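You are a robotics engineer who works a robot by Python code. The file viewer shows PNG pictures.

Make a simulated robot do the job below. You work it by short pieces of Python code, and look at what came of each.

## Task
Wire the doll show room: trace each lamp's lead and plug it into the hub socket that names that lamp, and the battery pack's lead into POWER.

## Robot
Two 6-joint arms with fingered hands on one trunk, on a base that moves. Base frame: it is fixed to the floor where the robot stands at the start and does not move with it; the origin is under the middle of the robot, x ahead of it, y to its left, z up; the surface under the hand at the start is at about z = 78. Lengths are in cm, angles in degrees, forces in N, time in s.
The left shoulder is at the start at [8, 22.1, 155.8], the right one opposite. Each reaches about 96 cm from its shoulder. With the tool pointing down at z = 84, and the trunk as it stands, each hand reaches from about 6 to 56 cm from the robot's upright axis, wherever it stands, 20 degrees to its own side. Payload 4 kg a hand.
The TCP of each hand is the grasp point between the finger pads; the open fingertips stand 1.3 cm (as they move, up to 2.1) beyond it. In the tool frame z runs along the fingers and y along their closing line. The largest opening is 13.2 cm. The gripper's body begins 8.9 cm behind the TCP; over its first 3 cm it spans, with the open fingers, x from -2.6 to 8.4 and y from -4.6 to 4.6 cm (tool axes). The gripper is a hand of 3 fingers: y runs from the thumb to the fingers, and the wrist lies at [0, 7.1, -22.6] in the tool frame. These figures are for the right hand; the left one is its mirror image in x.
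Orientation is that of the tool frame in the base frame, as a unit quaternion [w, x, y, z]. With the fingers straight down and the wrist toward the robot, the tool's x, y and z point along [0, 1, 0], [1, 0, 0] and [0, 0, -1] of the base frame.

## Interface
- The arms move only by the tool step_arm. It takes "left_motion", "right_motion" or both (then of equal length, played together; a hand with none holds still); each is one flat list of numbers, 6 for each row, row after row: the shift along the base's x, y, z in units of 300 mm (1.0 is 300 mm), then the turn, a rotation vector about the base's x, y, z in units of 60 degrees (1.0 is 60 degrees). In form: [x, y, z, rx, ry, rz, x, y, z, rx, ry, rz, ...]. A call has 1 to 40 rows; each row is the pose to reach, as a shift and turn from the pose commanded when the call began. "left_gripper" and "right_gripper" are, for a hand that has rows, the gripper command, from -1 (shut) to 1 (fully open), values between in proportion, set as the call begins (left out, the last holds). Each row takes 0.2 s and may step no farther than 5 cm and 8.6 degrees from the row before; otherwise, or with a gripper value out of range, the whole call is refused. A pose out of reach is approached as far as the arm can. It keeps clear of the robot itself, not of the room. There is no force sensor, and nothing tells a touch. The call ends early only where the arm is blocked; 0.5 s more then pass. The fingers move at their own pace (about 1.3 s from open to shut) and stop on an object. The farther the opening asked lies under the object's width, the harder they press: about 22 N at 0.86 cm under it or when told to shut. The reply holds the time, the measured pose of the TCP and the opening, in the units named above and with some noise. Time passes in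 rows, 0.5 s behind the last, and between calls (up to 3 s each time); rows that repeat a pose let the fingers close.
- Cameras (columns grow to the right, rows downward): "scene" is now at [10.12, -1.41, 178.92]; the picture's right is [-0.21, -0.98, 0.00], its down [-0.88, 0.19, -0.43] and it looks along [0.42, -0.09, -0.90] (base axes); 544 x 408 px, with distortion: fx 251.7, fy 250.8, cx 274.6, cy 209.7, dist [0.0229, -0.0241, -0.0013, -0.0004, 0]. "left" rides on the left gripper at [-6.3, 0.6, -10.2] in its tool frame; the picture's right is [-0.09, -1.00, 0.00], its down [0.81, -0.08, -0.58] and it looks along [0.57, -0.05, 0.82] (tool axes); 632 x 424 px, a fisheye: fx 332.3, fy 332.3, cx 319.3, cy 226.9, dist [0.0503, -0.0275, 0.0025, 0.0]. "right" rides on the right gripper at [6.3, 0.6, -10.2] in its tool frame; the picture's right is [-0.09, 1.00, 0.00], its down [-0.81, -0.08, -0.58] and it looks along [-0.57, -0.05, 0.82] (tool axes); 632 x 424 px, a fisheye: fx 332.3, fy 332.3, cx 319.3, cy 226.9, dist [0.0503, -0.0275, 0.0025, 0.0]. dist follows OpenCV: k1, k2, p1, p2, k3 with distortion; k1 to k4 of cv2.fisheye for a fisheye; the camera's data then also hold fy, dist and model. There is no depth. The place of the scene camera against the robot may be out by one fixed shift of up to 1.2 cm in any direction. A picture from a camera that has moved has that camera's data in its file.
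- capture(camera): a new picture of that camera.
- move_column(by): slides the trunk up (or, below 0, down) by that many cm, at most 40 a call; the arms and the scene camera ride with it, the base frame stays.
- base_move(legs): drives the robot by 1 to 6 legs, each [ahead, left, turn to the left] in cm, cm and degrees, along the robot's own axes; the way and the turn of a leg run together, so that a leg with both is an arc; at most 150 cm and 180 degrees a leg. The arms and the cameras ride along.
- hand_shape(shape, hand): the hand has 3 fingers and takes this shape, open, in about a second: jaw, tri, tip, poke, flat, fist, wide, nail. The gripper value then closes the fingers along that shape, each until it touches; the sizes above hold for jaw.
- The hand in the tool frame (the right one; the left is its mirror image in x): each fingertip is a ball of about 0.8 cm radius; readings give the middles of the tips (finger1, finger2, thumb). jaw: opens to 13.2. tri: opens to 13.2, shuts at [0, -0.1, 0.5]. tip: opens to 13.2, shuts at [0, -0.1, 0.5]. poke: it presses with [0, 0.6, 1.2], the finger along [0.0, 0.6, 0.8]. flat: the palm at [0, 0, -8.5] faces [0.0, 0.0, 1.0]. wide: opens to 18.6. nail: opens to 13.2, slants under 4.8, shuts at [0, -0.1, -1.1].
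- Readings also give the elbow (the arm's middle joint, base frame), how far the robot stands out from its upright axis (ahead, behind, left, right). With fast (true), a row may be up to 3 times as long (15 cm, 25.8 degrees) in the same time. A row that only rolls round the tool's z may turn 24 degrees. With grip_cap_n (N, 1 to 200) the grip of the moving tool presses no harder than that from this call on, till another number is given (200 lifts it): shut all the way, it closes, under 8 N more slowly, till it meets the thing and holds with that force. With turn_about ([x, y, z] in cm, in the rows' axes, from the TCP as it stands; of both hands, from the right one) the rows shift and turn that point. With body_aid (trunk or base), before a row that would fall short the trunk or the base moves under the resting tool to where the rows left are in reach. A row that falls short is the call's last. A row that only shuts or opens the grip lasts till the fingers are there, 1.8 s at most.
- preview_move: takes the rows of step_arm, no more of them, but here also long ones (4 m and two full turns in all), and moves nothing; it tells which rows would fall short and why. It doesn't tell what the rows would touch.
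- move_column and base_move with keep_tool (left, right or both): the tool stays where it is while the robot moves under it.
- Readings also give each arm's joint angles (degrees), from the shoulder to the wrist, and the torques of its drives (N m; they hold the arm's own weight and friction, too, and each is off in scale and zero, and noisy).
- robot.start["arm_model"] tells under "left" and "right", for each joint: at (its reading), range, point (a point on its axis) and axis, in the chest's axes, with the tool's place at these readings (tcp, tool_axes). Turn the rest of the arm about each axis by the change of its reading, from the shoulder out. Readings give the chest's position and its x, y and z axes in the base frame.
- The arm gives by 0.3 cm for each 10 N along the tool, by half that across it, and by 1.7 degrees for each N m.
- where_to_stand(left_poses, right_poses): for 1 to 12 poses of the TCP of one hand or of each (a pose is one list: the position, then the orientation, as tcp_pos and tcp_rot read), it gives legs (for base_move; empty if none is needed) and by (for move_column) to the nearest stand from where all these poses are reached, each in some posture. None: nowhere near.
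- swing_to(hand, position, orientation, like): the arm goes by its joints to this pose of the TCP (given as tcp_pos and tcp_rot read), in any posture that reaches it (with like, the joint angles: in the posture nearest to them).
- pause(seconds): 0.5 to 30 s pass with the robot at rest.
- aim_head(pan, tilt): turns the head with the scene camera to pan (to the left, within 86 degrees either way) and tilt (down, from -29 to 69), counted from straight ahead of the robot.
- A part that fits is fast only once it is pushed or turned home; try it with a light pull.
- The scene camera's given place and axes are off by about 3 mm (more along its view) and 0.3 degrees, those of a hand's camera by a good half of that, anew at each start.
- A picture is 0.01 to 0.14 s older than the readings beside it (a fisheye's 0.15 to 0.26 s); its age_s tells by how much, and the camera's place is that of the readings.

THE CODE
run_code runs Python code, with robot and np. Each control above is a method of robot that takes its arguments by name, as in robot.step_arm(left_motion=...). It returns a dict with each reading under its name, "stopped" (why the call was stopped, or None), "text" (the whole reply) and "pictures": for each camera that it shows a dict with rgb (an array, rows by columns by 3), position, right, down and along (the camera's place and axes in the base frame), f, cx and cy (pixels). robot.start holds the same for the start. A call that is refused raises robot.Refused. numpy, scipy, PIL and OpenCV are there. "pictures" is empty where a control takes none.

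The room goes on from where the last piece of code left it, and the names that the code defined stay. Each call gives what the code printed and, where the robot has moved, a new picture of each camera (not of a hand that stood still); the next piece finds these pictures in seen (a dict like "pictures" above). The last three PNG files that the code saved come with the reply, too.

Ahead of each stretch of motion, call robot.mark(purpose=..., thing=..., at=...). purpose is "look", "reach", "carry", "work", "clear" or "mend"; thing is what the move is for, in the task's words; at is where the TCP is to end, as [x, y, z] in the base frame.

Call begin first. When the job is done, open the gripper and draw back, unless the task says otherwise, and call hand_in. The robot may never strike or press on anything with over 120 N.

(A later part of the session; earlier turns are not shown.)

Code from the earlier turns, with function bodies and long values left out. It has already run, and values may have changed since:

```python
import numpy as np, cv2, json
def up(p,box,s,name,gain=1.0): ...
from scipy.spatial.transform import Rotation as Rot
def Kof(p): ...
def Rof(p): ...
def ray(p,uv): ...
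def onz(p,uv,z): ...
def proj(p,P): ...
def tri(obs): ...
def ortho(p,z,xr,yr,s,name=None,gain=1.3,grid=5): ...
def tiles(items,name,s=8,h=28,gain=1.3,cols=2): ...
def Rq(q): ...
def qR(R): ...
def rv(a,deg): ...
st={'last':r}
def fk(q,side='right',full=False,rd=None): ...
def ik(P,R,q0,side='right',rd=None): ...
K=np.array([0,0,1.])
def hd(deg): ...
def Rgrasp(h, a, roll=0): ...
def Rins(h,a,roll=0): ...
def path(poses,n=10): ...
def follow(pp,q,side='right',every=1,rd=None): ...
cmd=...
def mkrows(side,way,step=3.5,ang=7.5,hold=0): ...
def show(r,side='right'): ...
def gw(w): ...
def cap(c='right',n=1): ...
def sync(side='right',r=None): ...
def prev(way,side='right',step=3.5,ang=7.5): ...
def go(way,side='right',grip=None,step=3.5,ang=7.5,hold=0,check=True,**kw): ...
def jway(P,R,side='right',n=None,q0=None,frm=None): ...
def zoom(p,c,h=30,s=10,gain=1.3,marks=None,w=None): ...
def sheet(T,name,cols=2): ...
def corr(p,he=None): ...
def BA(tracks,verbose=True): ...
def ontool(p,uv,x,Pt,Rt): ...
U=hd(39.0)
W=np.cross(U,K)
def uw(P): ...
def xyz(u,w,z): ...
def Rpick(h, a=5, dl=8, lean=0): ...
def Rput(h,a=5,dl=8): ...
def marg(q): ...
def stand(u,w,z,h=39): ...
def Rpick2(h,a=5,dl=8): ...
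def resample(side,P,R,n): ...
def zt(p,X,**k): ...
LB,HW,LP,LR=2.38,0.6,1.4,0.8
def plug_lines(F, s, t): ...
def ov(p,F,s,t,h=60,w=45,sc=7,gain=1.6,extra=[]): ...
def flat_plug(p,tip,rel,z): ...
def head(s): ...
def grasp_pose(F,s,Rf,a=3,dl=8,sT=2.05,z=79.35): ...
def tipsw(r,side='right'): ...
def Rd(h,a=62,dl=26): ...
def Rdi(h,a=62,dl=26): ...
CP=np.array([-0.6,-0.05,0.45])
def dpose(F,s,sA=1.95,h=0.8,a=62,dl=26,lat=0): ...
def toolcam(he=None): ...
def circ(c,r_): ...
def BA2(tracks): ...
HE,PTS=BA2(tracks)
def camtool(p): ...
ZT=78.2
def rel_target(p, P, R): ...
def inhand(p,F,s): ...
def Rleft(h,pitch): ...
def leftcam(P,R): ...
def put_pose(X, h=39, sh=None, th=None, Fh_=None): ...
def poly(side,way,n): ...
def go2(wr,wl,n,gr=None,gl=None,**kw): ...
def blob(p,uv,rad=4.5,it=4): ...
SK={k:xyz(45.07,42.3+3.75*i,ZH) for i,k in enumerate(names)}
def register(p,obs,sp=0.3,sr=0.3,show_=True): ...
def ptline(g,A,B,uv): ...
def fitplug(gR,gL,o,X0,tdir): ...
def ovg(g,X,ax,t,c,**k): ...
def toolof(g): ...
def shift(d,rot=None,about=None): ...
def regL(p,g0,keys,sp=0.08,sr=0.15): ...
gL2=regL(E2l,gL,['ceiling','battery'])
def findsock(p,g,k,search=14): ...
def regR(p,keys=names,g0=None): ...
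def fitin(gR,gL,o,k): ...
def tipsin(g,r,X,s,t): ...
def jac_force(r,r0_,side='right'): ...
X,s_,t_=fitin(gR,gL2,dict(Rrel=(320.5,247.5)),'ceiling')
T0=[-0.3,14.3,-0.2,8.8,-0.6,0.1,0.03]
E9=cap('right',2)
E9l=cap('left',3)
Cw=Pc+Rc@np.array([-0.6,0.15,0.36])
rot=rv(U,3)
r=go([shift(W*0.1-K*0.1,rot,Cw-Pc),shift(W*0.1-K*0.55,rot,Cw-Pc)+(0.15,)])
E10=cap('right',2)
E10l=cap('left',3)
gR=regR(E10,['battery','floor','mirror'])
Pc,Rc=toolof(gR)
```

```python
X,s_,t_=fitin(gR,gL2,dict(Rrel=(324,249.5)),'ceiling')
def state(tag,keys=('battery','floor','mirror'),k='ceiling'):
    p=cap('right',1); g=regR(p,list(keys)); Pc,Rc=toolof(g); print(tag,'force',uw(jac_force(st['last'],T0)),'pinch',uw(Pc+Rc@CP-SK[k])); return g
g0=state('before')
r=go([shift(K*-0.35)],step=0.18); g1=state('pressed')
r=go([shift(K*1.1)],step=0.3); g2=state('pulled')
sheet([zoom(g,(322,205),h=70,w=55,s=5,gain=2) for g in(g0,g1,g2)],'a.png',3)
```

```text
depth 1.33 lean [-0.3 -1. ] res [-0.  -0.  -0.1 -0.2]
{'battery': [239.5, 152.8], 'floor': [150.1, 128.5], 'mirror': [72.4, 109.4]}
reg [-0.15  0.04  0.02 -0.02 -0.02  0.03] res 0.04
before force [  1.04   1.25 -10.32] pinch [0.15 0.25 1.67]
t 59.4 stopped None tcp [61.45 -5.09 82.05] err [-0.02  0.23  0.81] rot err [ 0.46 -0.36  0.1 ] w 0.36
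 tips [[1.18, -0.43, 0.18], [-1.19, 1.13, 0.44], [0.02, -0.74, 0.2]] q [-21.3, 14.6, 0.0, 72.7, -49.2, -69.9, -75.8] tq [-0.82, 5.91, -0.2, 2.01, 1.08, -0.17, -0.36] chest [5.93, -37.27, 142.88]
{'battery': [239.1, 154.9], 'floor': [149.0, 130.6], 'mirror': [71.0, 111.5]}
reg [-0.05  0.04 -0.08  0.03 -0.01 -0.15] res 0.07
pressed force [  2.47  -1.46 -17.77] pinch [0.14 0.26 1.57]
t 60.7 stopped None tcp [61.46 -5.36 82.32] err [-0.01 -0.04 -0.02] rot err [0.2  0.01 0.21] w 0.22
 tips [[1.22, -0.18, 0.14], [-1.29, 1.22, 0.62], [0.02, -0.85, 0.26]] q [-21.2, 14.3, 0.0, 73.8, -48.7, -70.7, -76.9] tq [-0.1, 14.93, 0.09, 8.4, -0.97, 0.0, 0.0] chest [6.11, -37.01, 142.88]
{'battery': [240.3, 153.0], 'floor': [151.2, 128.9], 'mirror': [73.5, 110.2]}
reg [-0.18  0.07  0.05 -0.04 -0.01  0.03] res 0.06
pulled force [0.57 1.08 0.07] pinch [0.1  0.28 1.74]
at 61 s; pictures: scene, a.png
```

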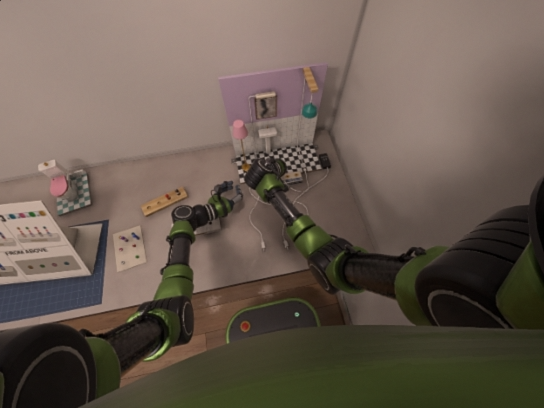

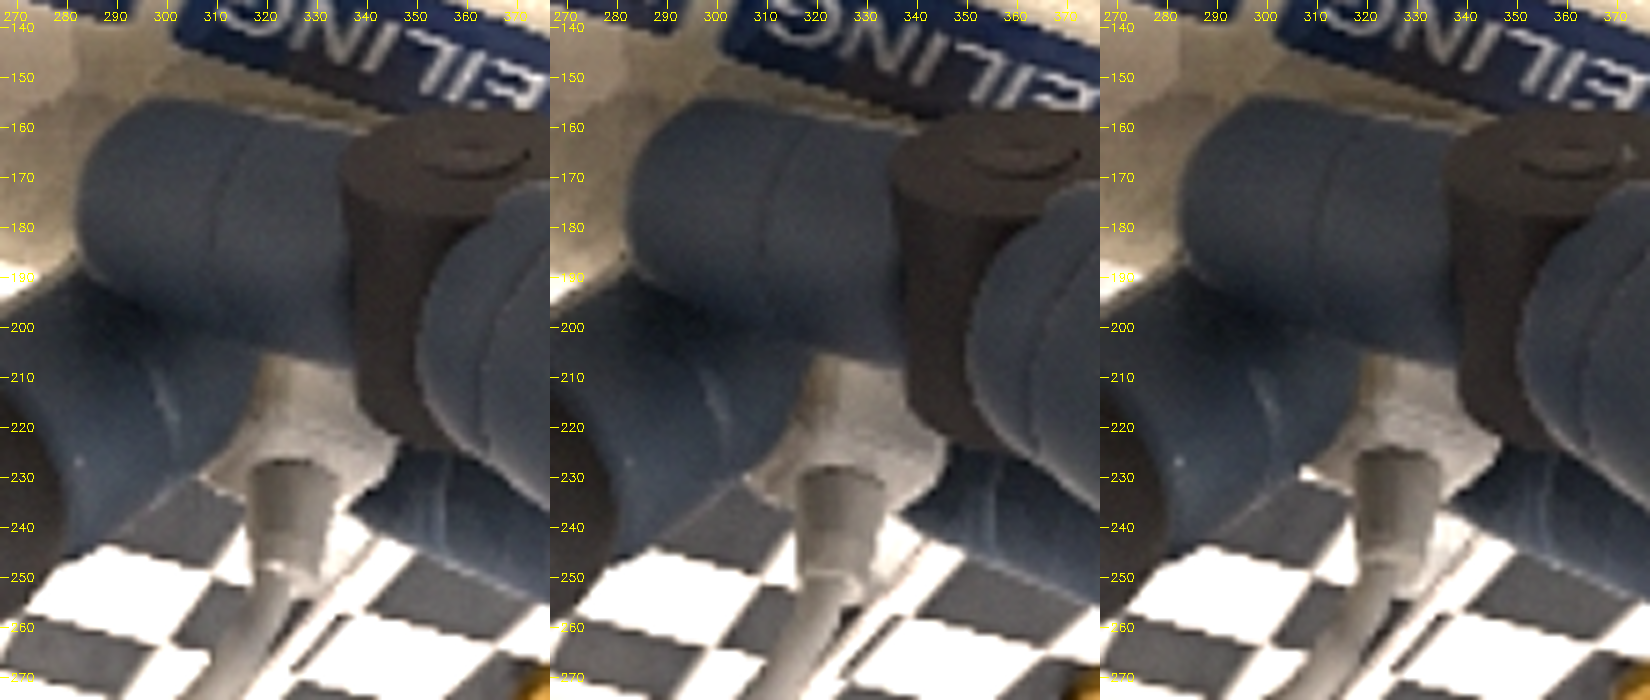

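```python
r=go([shift(K*0.2)]); g3=state('pulled')
sheet([zoom(g,(322,205),h=70,w=55,s=5,gain=2) for g in(g2,g3)],'a.png',2)
```

```text
t 61.9 stopped None tcp [61.49 -5.31 82.44] err [ 0.02  0.01 -0.1 ] rot err [0.14 0.11 0.22] w 0.05
 tips [[1.16, -0.19, 0.28], [-1.14, 1.26, 0.65], [0.02, -0.85, 0.26]] q [-21.3, 14.3, 0.0, 74.2, -48.7, -71.0, -77.2] tq [0.16, 16.77, -0.49, 10.8, -1.15, 0.19, 0.18] chest [6.16, -36.99, 142.88]
{'battery': [241.1, 151.6], 'floor': [152.8, 127.8], 'mirror': [75.6, 109.2]}
reg [ 0.06  0.02  0.1  -0.02  0.02  0.06] res 0.02
pulled force [-0.16  0.77  4.9 ] pinch [0.06 0.29 1.86]
at 62 s; pictures: scene, a.png
```

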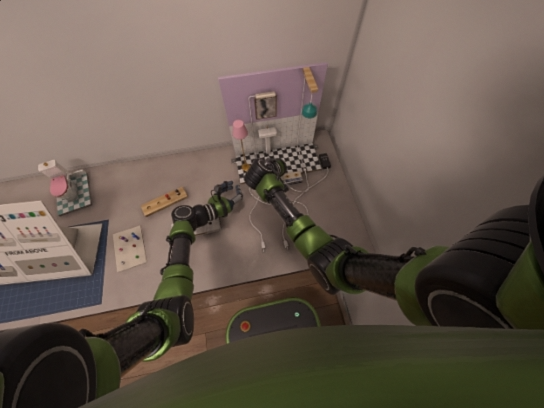

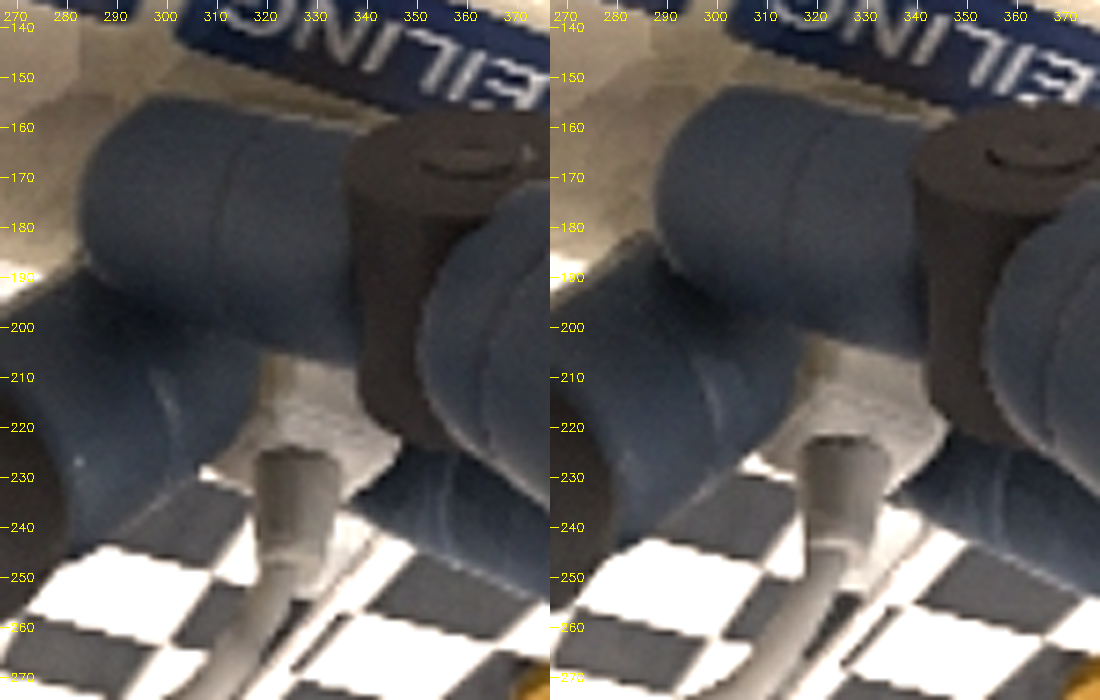

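```python
P0_,R0_=cmd['right']
robot.mark(purpose='clear',thing="ceiling lamp's plug",at=list(map(float,P0_+xyz(-6,0,4))))
r=go([(P0_-K*0.15,R0_),(P0_-K*0.15,R0_),(P0_+xyz(-2.2,0,0.6),R0_,1.2),(P0_+xyz(-7,0,5),R0_,2.2)],grip=gw(2.0))
H0=cap('right',2); H0l=cap('left',4); H0s=cap('scene',3)
sheet([zoom(H0l,(530,110),h=100,w=100,s=6,gain=1.5)],'a.png',1)
up(H0,(0,0,632,424),2.2,'b.png',1.6)
up(H0s,(215,110,375,270),6,'c.png',1.4)
```

```text
t 64.1 stopped None tcp [55.81 -9.69 87.53] err [-0.22  0.03 -0.01] rot err [ 0.11 -0.05  0.19] w 1.99
 tips [[1.12, 1.75, 0.46], [-1.19, 1.74, 0.52], [-0.04, -2.0, 0.33]] q [-25.1, 3.8, 0.0, 96.1, -47.5, -81.4, -83.3] tq [-0.7, 10.49, -0.5, 8.67, -0.64, 0.19, 0.04] chest [6.09, -37.06, 142.89]
at 64 s; pictures: scene, right, a.png, b.png, c.png
```

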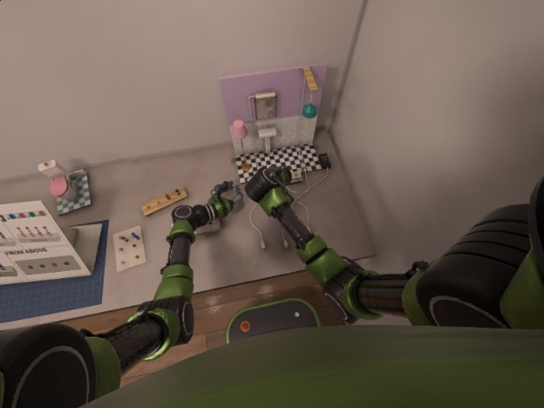

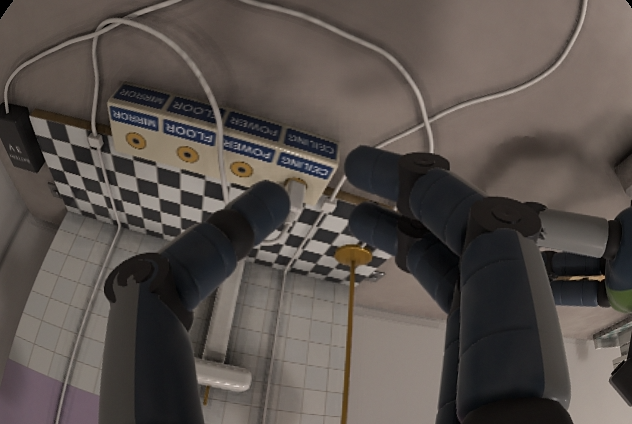

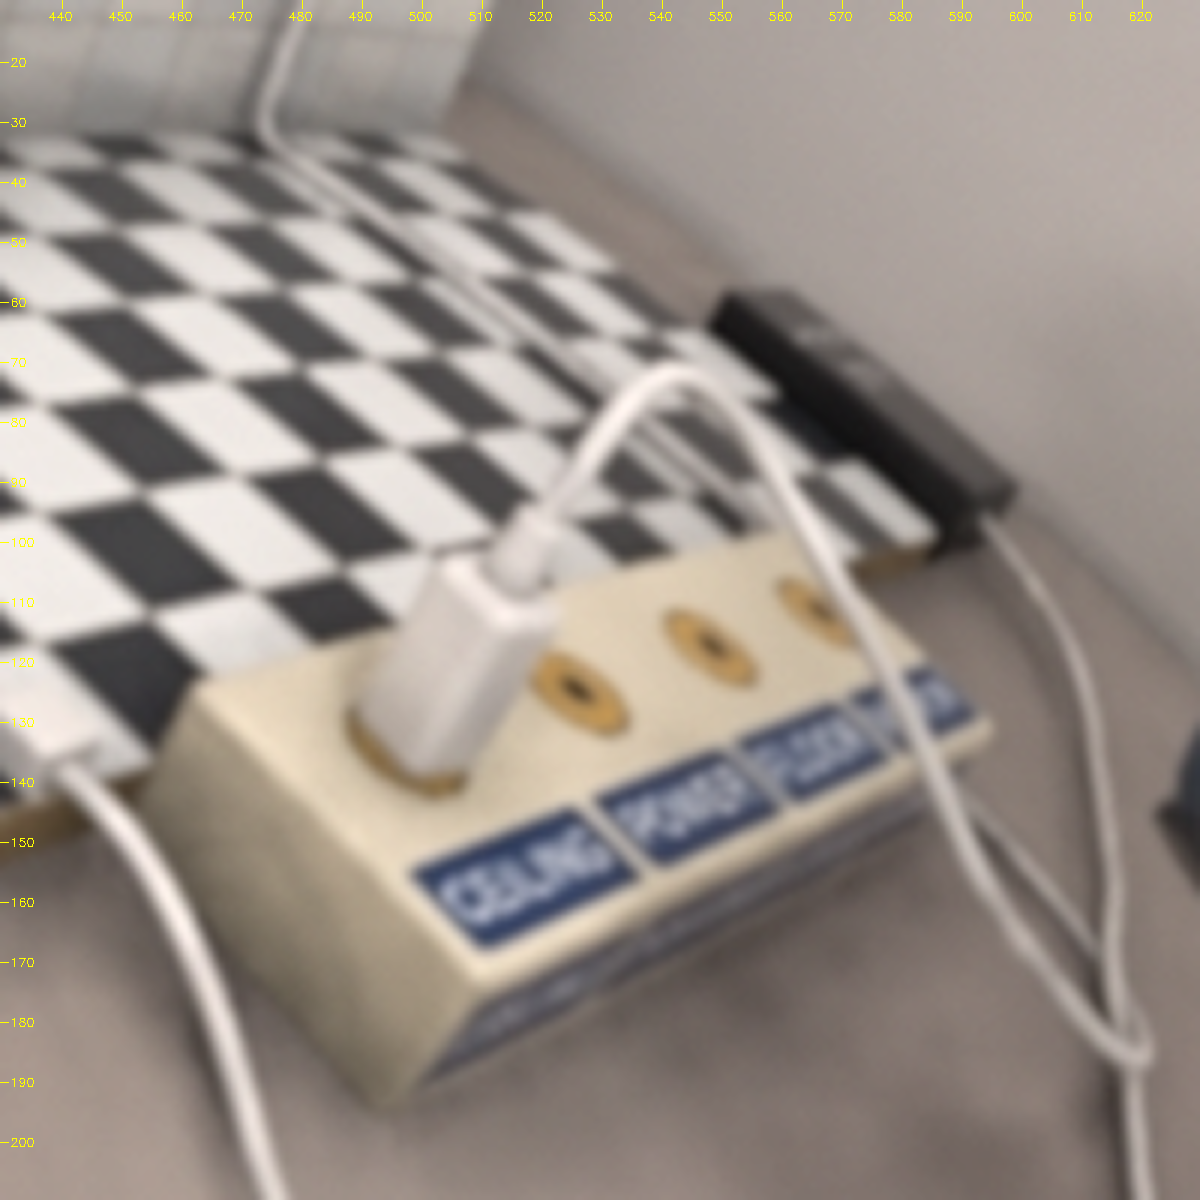

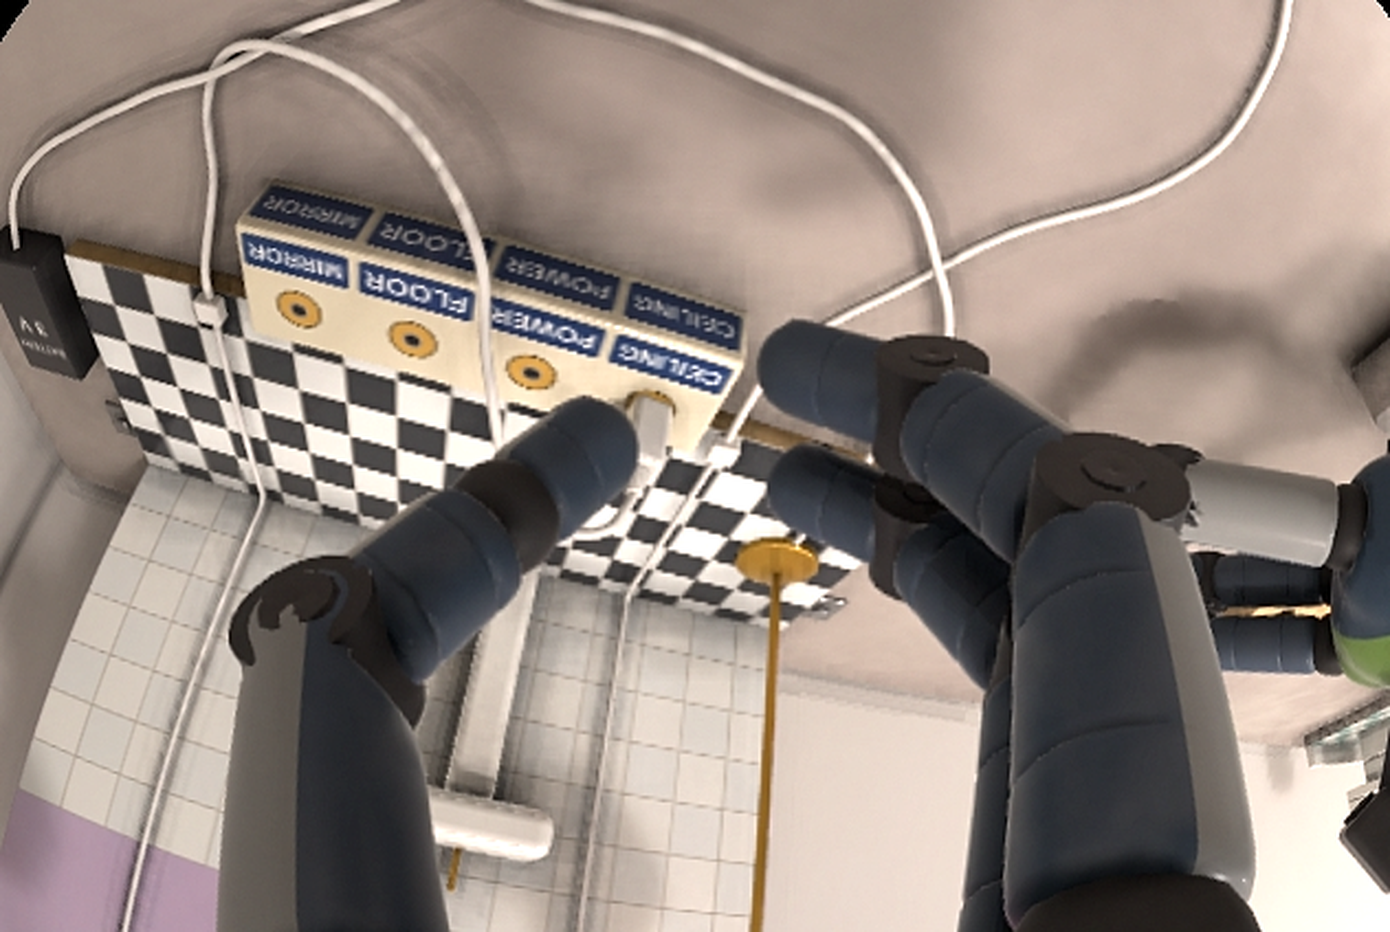

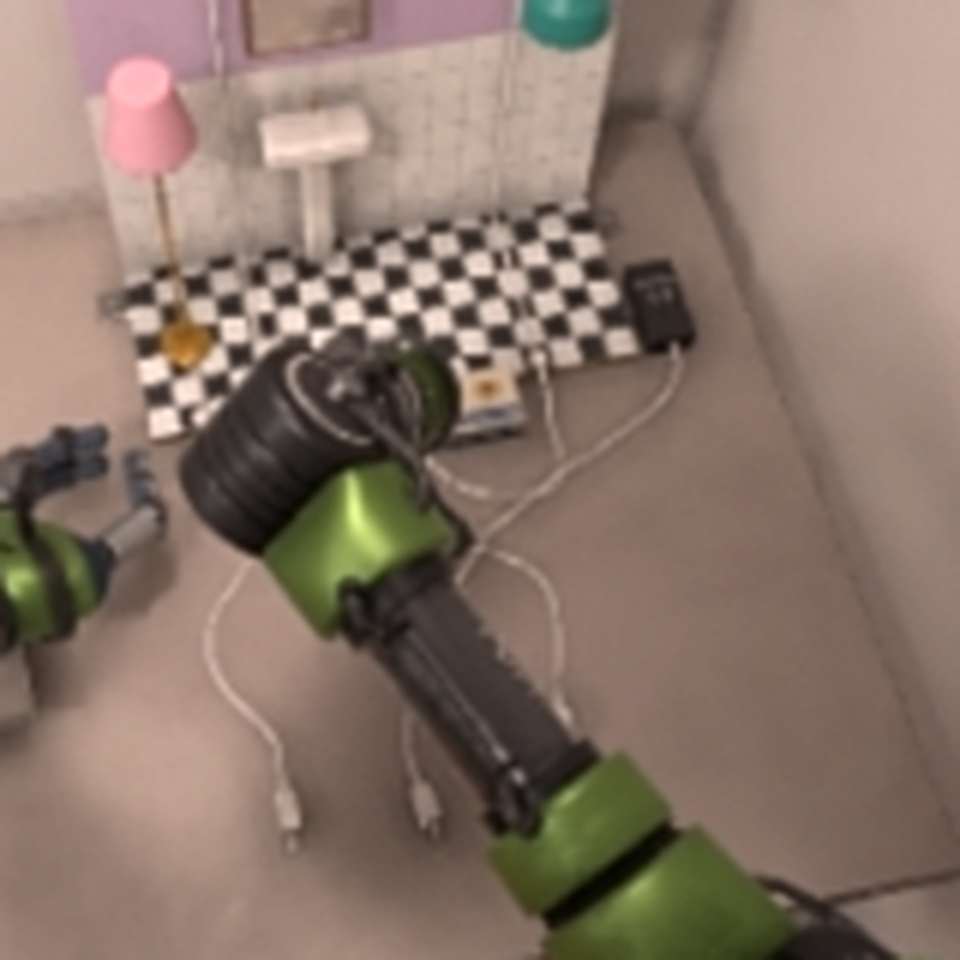

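```python
gR=regR(H0,['battery','floor','mirror']); gLh=regL(H0l,gL2,['battery','floor'])
def curve3(g1,pts1,g2,pts2):
    pts2=np.array(pts2,float); D=np.vstack([np.linspace(a,b,40) for a,b in zip(pts2[:-1],pts2[1:])]); r2=ray(g2,D); out=[]
    for uv in pts1:
        d=ray(g1,uv)[0]; n=np.cross(d,g2['position']-g1['position']); n/=np.linalg.norm(n); e=r2@n
        for i in np.where(np.sign(e[:-1])!=np.sign(e[1:]))[0]:
            X_=tri([(g1,uv),(g2,D[i])])[0]; out.append(X_); print(uv,D[i].round(),uw(X_).round(1))
    return out
arc=curve3(gR,[(280,240),(268,243),(229,205),(221,165),(220,130),(212,95),(195,65),(170,40),(140,25),(115,20)],gLh,[(520,94),(527,86),(535,76),(542,72),(549,75),(556,83),(564,97),(572,113),(580,130),(588,147),(595,160),(603,171),(612,182),(619,186)])
X,s_,t_=fitin(gR,gLh,dict(Lrel=(519.3,95.5)),'ceiling')
sheet([ovg(gLh,SK['ceiling']-K*LP,K,-U,(505,115),h=35,w=35,s=12,gain=1.4),ovg(gR,SK['ceiling']-K*LP,K,-U,(295,200),h=35,w=35,s=12,gain=1.6)],'a.png',2)
```

```text
{'battery': [241.2, 169.5], 'floor': [187.0, 154.4], 'mirror': [135.5, 140.8]}
reg [-0.15  0.03 -0.04 -0.01 -0.07  0.01] res 0.06
{'battery': [525.6, 124.5], 'floor': [548.4, 117.2]}
reg [-0.   -0.01  0.01  0.01 -0.02 -0.02] res 0.06
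(280, 240) [532.  80.] [45.  42.7 85. ]
(280, 240) [556.  83.] [43.6 42.9 85.8]
(268, 243) [538.  74.] [45.1 43.3 85.3]
(268, 243) [549.  75.] [44.4 43.4 85.7]
(229, 205) [523.  91.] [46.7 46.2 82.4]
(229, 205) [563.  95.] [43.9 46.1 84.3]
(221, 165) [577. 123.] [42.2 47.  83. ]
(220, 130) [589. 148.] [40.6 47.6 82.1]
(212, 95) [601. 168.] [39.1 48.4 81.4]
(195, 65) [611. 180.] [38.  49.7 80.7]
(140, 25) [619. 186.] [37.3 53.6 79.2]
(115, 20) [612. 181.] [38.  56.2 77.7]
depth 1.31 lean [ 0.1 -0. ] res [ 0.  0.  0. -0.]
at 64 s; pictures: a.png
```

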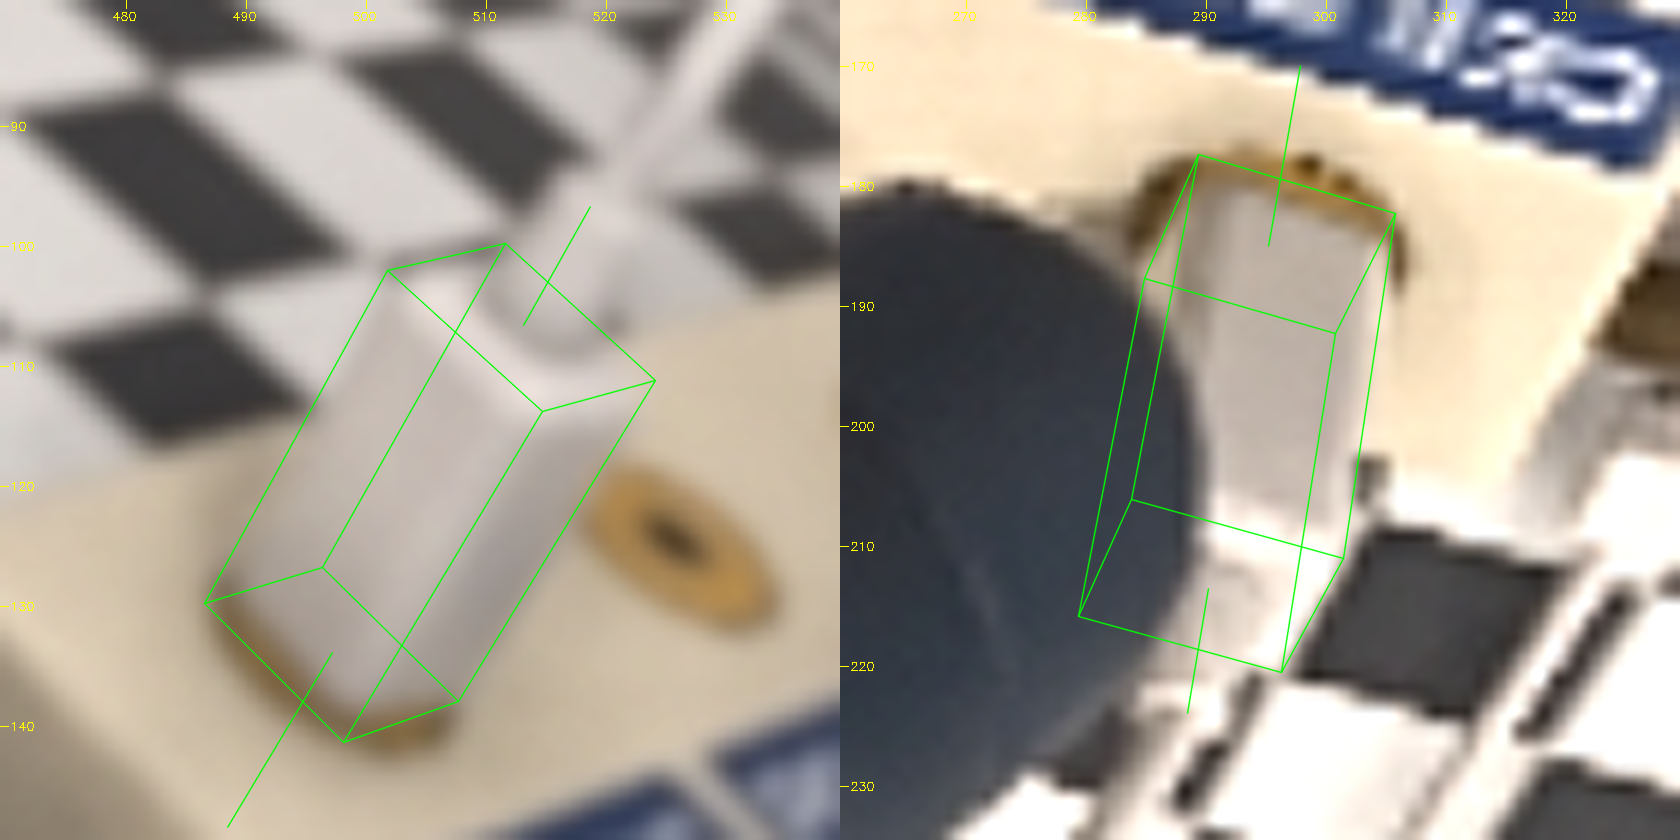

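```python
A_,DL=60,30
s2=PTS['p2rel']-PTS['p2tip']; s2[2]=0; s2/=np.linalg.norm(s2); F2=PTS['p2tip']+s2*LP; F2[2]=ZT+0.58
Pp,Rp=dpose(F2,s2,h=3.3,a=A_,dl=DL)
Pg_,Rg_=dpose(F2,s2,h=0.8,a=A_,dl=DL); q,e=ik(Pg_,Rg_,[-23,35,0,23,-24,-105,-115]); print(q.round(),e,uw(fk(q,full=True)[2][5]))
PlA,RlA=cmd['left']; PlB=PlA+xyz(-2,-9,6)
robot.mark(purpose='reach',thing="battery pack's plug",at=list(map(float,Pg_)))
r=go2([(Pp,Rp)],[(PlB,RlA),(PlB+K*0.01,RlA)],14)
B0=cap('right',3)
sheet([ov(B0,F2,s2,K,h=80,w=110,sc=6,gain=2.0)],'a.png',1)
```

```text
[ -23.   28.    0.   38.  -24. -108. -121.] 5.381211438320518e-12 [35.65 35.03 94.04]
t 68.3 stopped None tcp [ 41.74 -21.68  82.21] err [0.09 0.07 0.01] rot err [-0.02 -0.23 -0.04] w 1.99
 tips [[1.12, 1.75, 0.46], [-1.19, 1.74, 0.52], [-0.04, -2.0, 0.33]] q [-22.6, 23.7, 0.0, 49.9, -25.6, -115.2, -124.1] tq [-0.41, 16.25, 0.51, 6.34, -0.26, -0.76, -0.09] chest [6.09, -37.01, 142.89]
t 68.3 stopped None tcp [43.99 10.83 88.76] err [ 0.25 -0.06 -0.09] rot err [0.04 0.02 0.17] w 0.89
 tips [[-1.23, 1.24, 0.61], [1.19, 1.2, 0.47], [0.05, -1.41, 0.42]] q [11.7, 1.3, 0.0, 81.6, 74.0, -82.2, 9.2] tq [-0.84, 6.86, 0.37, 9.76, 0.57, -0.12, -0.03] chest [6.09, -37.01, 142.89]
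at 68 s; pictures: scene, right, left, a.png
```

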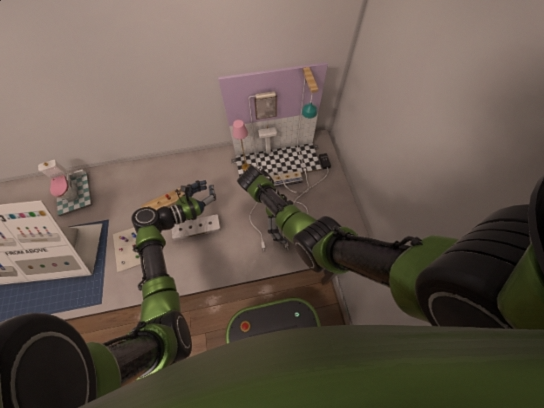

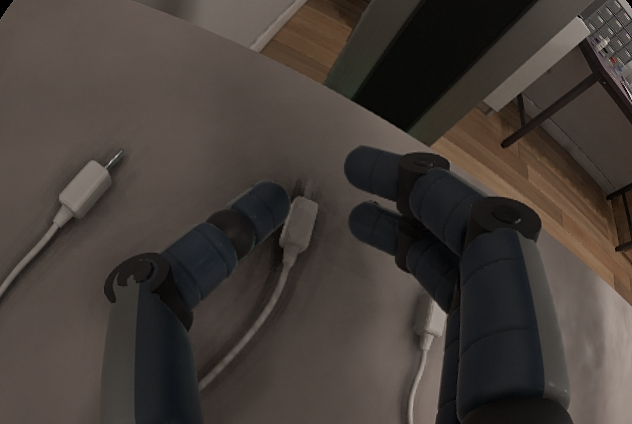

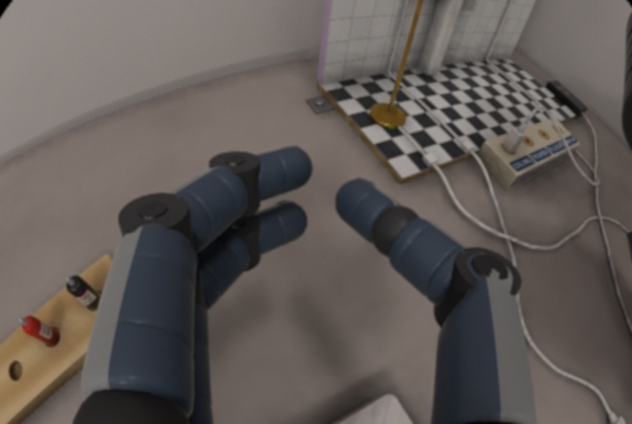

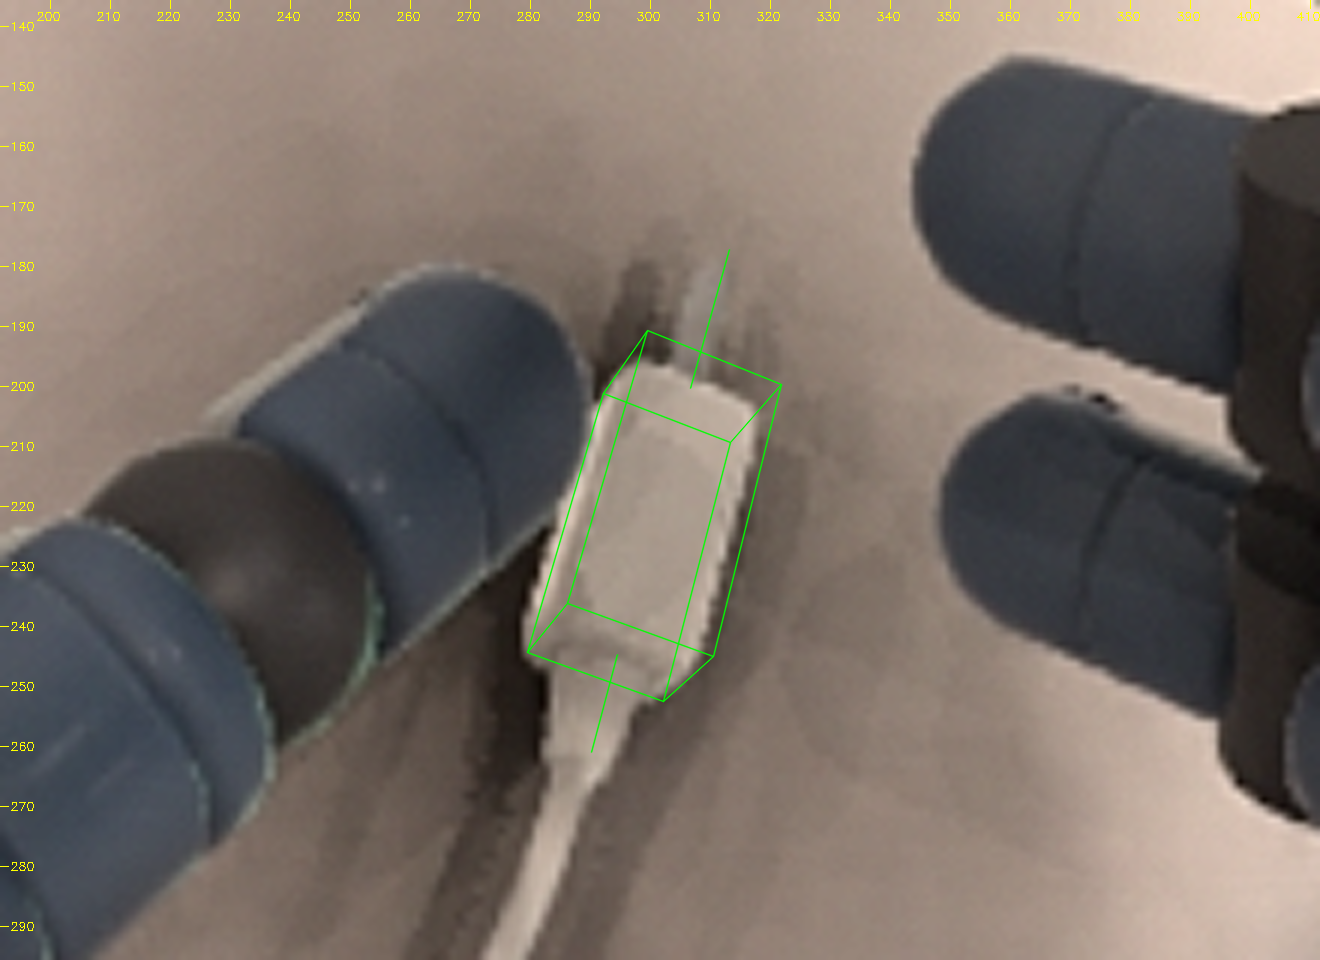

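```python
F2,s2=flat_plug(B0,(310.7,180),(287.5,264),ZT+0.58); inhand(B0,F2,s2)
Pt_,Rt_=dpose(F2,s2,sA=2.0,h=1.13,a=A_,dl=DL)
Pq,Rq_=rel_target(B0,Pt_,Rt_)
r=go([(Pq+[0,0,1.0],Rq_,1.2),(Pq,Rq_,0.5)])
B1=cap('right',3)
sheet([ov(B1,F2,s2,K,h=70,w=90,sc=7,gain=2.2)],'a.png',1)
```

```text
len 4.54 F [ 40.2  -22.95  78.78] heading 45.5
pinch at s 1.84 lat 0.07 h 3.41
t 69.4 stopped None tcp [ 41.84 -21.63  80.06] err [0.03 0.05 0.14] rot err [-0.2  -0.13  0.08] w 1.99
 tips [[1.12, 1.75, 0.46], [-1.19, 1.74, 0.52], [-0.04, -2.0, 0.33]] q [-22.6, 26.7, 0.0, 40.8, -24.6, -109.7, -121.5] tq [-0.66, 15.91, 0.25, 5.9, -0.13, -0.25, 0.1] chest [6.09, -37.0, 142.89]
at 69 s; pictures: scene, right, a.png
```

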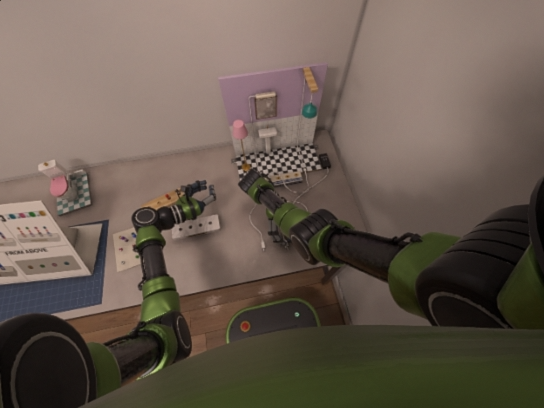

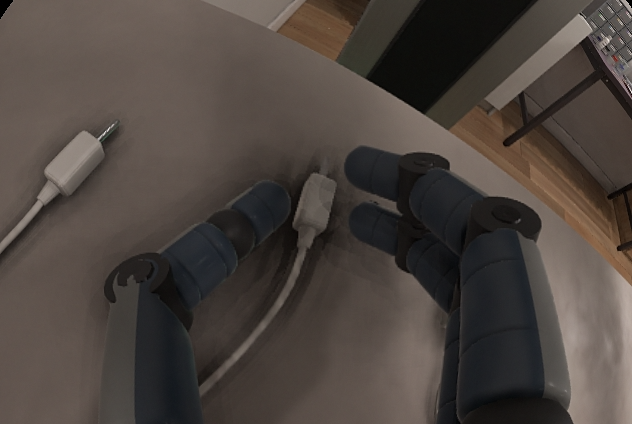

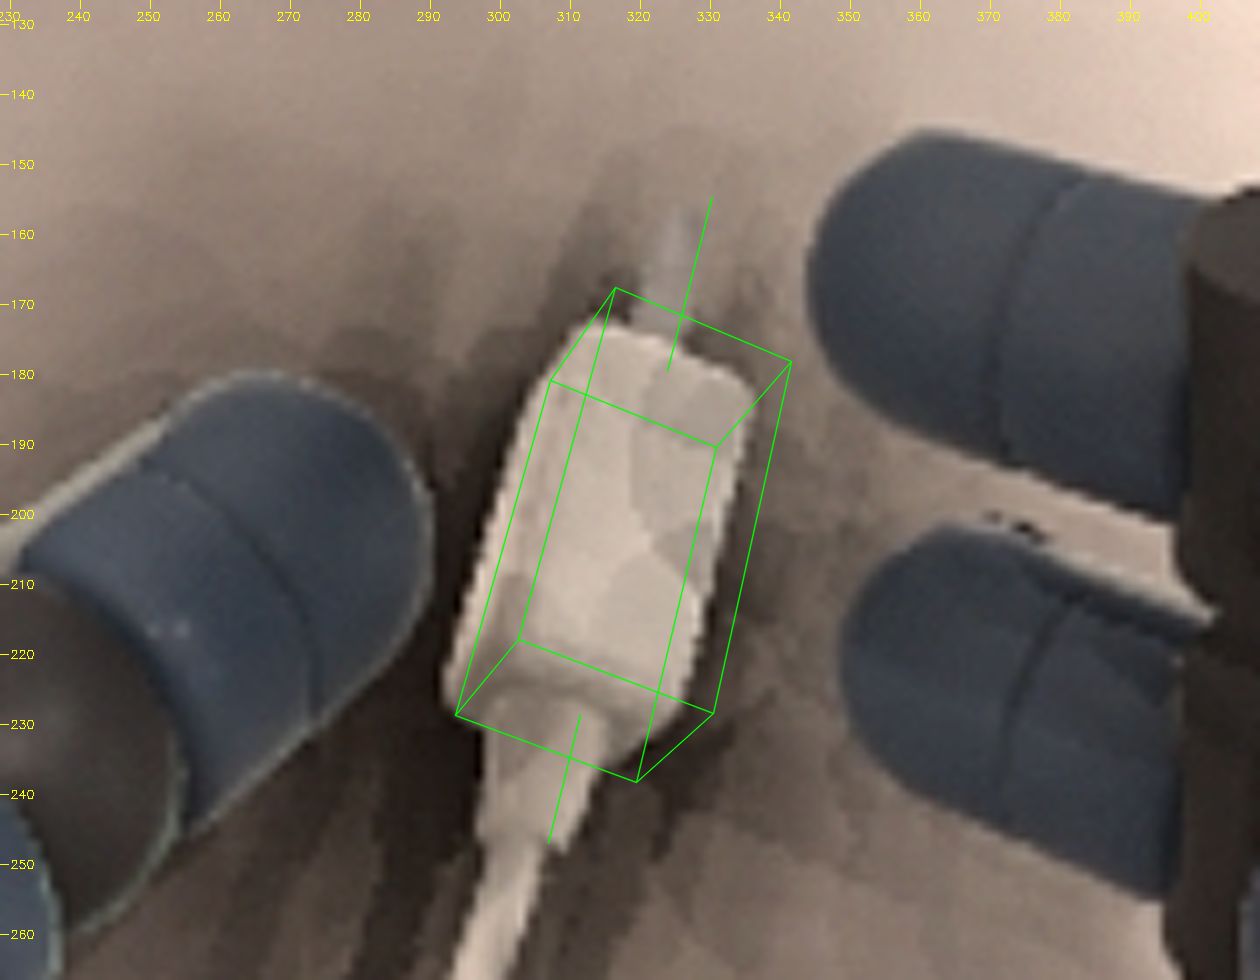

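```python
F2,s2=flat_plug(B1,(326.5,155),(303,247.5),ZT+0.58); inhand(B1,F2,s2)
Pt_,Rt_=dpose(F2,s2,sA=1.93,h=0.74,a=A_,dl=DL,lat=-0.05)
Pq,Rq_=rel_target(B1,Pt_,Rt_); print(uw(Pq-cmd['right'][0]))
r=go([(Pq,cmd['right'][1],0.22)],grip=-1,hold=5,grip_cap_n=12)
B2=cap('right',1); B2b=cap('right',1)
Pc,Rc=camtool(B2b); print((np.array(r['right_fingertips'])@Rc.T+Pc))
sheet([zoom(c,(320,200),h=70,w=75,s=5,gain=2.2) for c in(B2,B2b)],'a.png',2)
```

```text
len 4.54 F [ 40.38 -22.99  78.78] heading 45.8
pinch at s 1.88 lat 0.12 h 1.18
[ 0.07  0.16 -0.44]
t 71.0 stopped None tcp [ 42.   -21.65  79.47] err [ 0.04  0.11 -0.  ] rot err [-0.01 -0.14  0.11] w 0.18
 tips [[1.2, 0.25, 0.31], [-1.27, 1.38, 0.57], [-0.02, -0.74, 0.3]] q [-22.4, 27.5, 0.0, 38.5, -24.5, -108.3, -120.9] tq [-1.01, 15.58, -0.07, 6.32, -0.15, -0.29, -0.02] chest [6.08, -37.01, 142.89]
[[ 41.63 -22.58  80.47]
 [ 40.45 -20.63  78.98]
 [ 42.36 -22.2   79.14]]
at 71 s; pictures: scene, right, a.png
```

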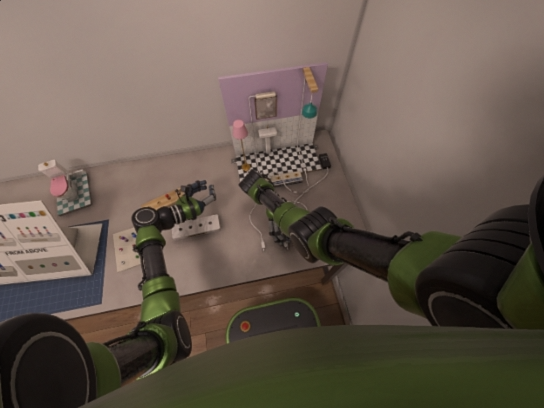

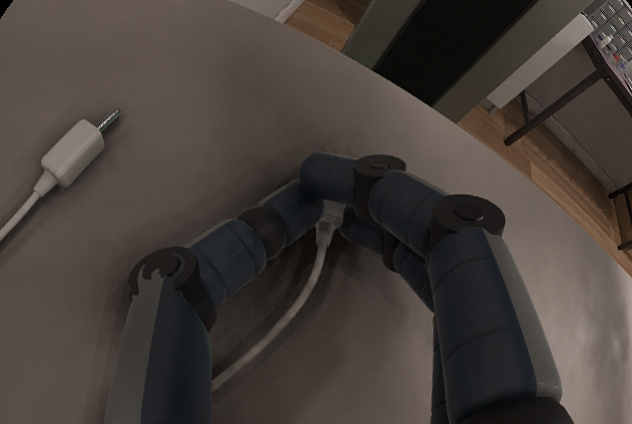

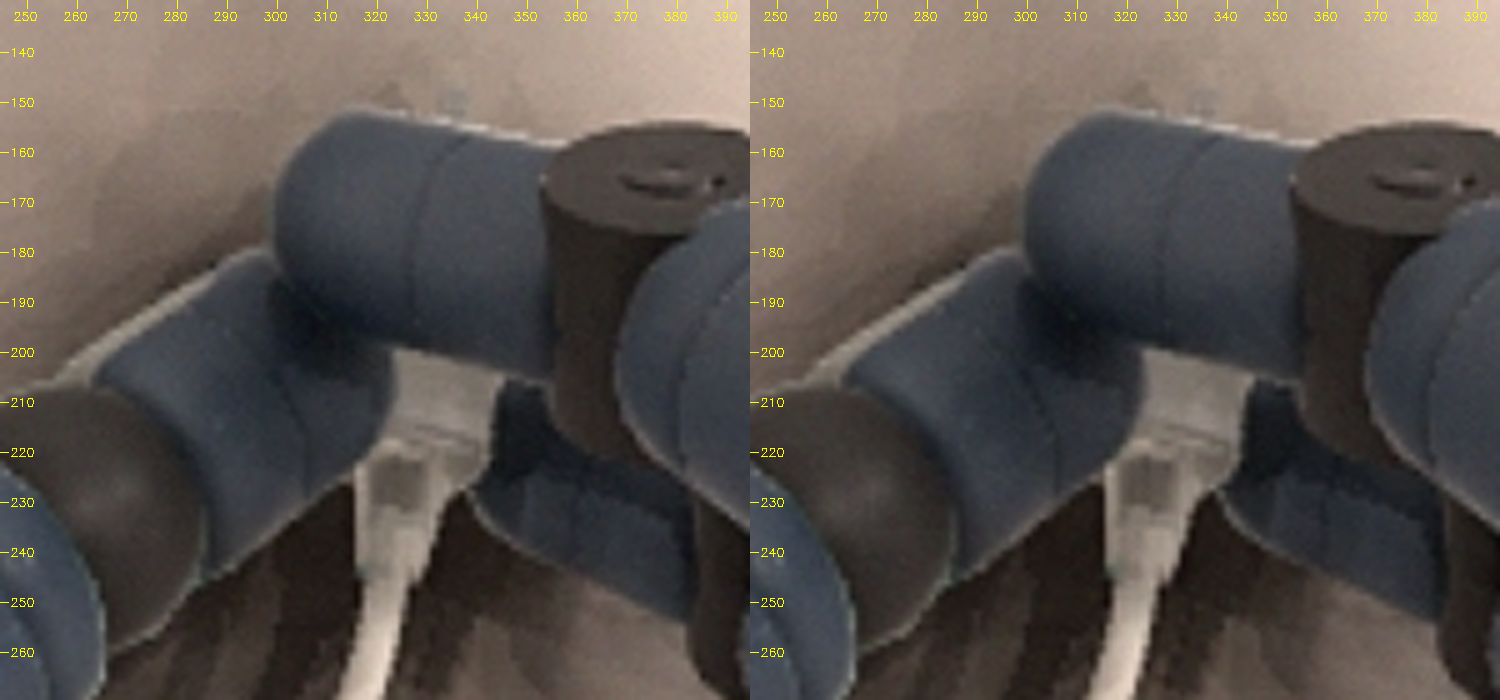

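```python
def inhand_pose(p,tip,rel):
    F,s=flat_plug(p,tip,rel,ZT+0.58); Pc,Rc=camtool(p); o=(Rc.T@s,Rc.T@K,Rc.T@(F-Pc)); print(o); return o
IH=inhand_pose(B2b,(336,147),(322.3,244.5))
P0_,R0_=cmd['right']
Pa,Ra=put_pose(xyz(36,46,86.5),39,*IH); Pb,Rb=put_pose(SK['battery']+xyz(0.9,0,6.0),39,*IH); Pc_,_=put_pose(SK['battery']+xyz(0.7,0,2.0),39,*IH)
robot.mark(purpose='carry',thing="battery pack's plug",at=list(map(float,Pc_-K*3.4)))
Rmid=Rot.from_rotvec(Rot.from_matrix(Ra@R0_.T).as_rotvec()*0.12).as_matrix()@R0_
r=go([(P0_+K*1.2,R0_,0.6),(P0_+K*3.2+U*0.8,Rmid,1.2)])
B3=cap('right',1)
PlV=PlA+xyz(-1,2.5,0)
r=go2([(Pa,Ra),(Pb,Rb)],[(PlB+K*0.02,rv(K,20)@rv(K,-20)@RlA),(PlV,RlA)],16)
B4=cap('right',2); B4l=cap('left',2)
sheet([zoom(c,(320,200),h=70,w=75,s=5,gain=2.2) for c in(B3,B4)],'a.png',2)
sheet([zoom(B4l,(530,110),h=100,w=100,s=5,gain=1.5)],'b.png',1)
```

```text
len 4.63 F [ 40.08 -22.97  78.78] heading 50.1
(array([-0.47, -0.18, -0.86]), array([ 0.75,  0.43, -0.5 ]), array([0.1 , 0.58, 2.34]))
t 72.4 stopped None tcp [ 42.35 -21.27  82.76] err [-0.23 -0.01  0.09] rot err [-0.19 -0.02  0.1 ] w 0.22
 tips [[1.13, 0.44, 0.36], [-1.22, 1.29, 0.61], [-0.08, -0.89, 0.4]] q [-22.7, 17.2, 0.0, 65.9, -27.5, -115.3, -121.9] tq [-0.5, 14.57, 0.15, 7.34, -0.17, -0.62, -0.16] chest [6.07, -37.03, 142.89]
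t 76.3 stopped None tcp [64.52 -8.04 90.01] err [ 0.07 -0.16 -0.06] rot err [-0.01  0.1  -0.17] w 0.2
 tips [[1.13, 0.44, 0.36], [-1.22, 1.29, 0.61], [-0.08, -0.89, 0.4]] q [-16.6, 7.6, 0.0, 92.4, -47.8, -67.7, -84.8] tq [-0.87, 11.48, 0.14, 9.13, -0.69, 0.43, 0.21] chest [6.14, -37.04, 142.89]
t 76.3 stopped None tcp [51.83  2.7  82.76] err [ 0.07  0.12 -0.08] rot err [0.04 0.08 0.16] w 0.89
 tips [[-1.23, 1.24, 0.61], [1.19, 1.2, 0.47], [0.05, -1.41, 0.42]] q [-5.5, 5.1, 0.0, 66.5, 80.1, -63.4, 1.7] tq [-0.06, 7.2, -0.07, 9.26, 0.37, -0.37, -0.19] chest [6.14, -37.04, 142.89]
at 76 s; pictures: scene, right, left, a.png, b.png
```

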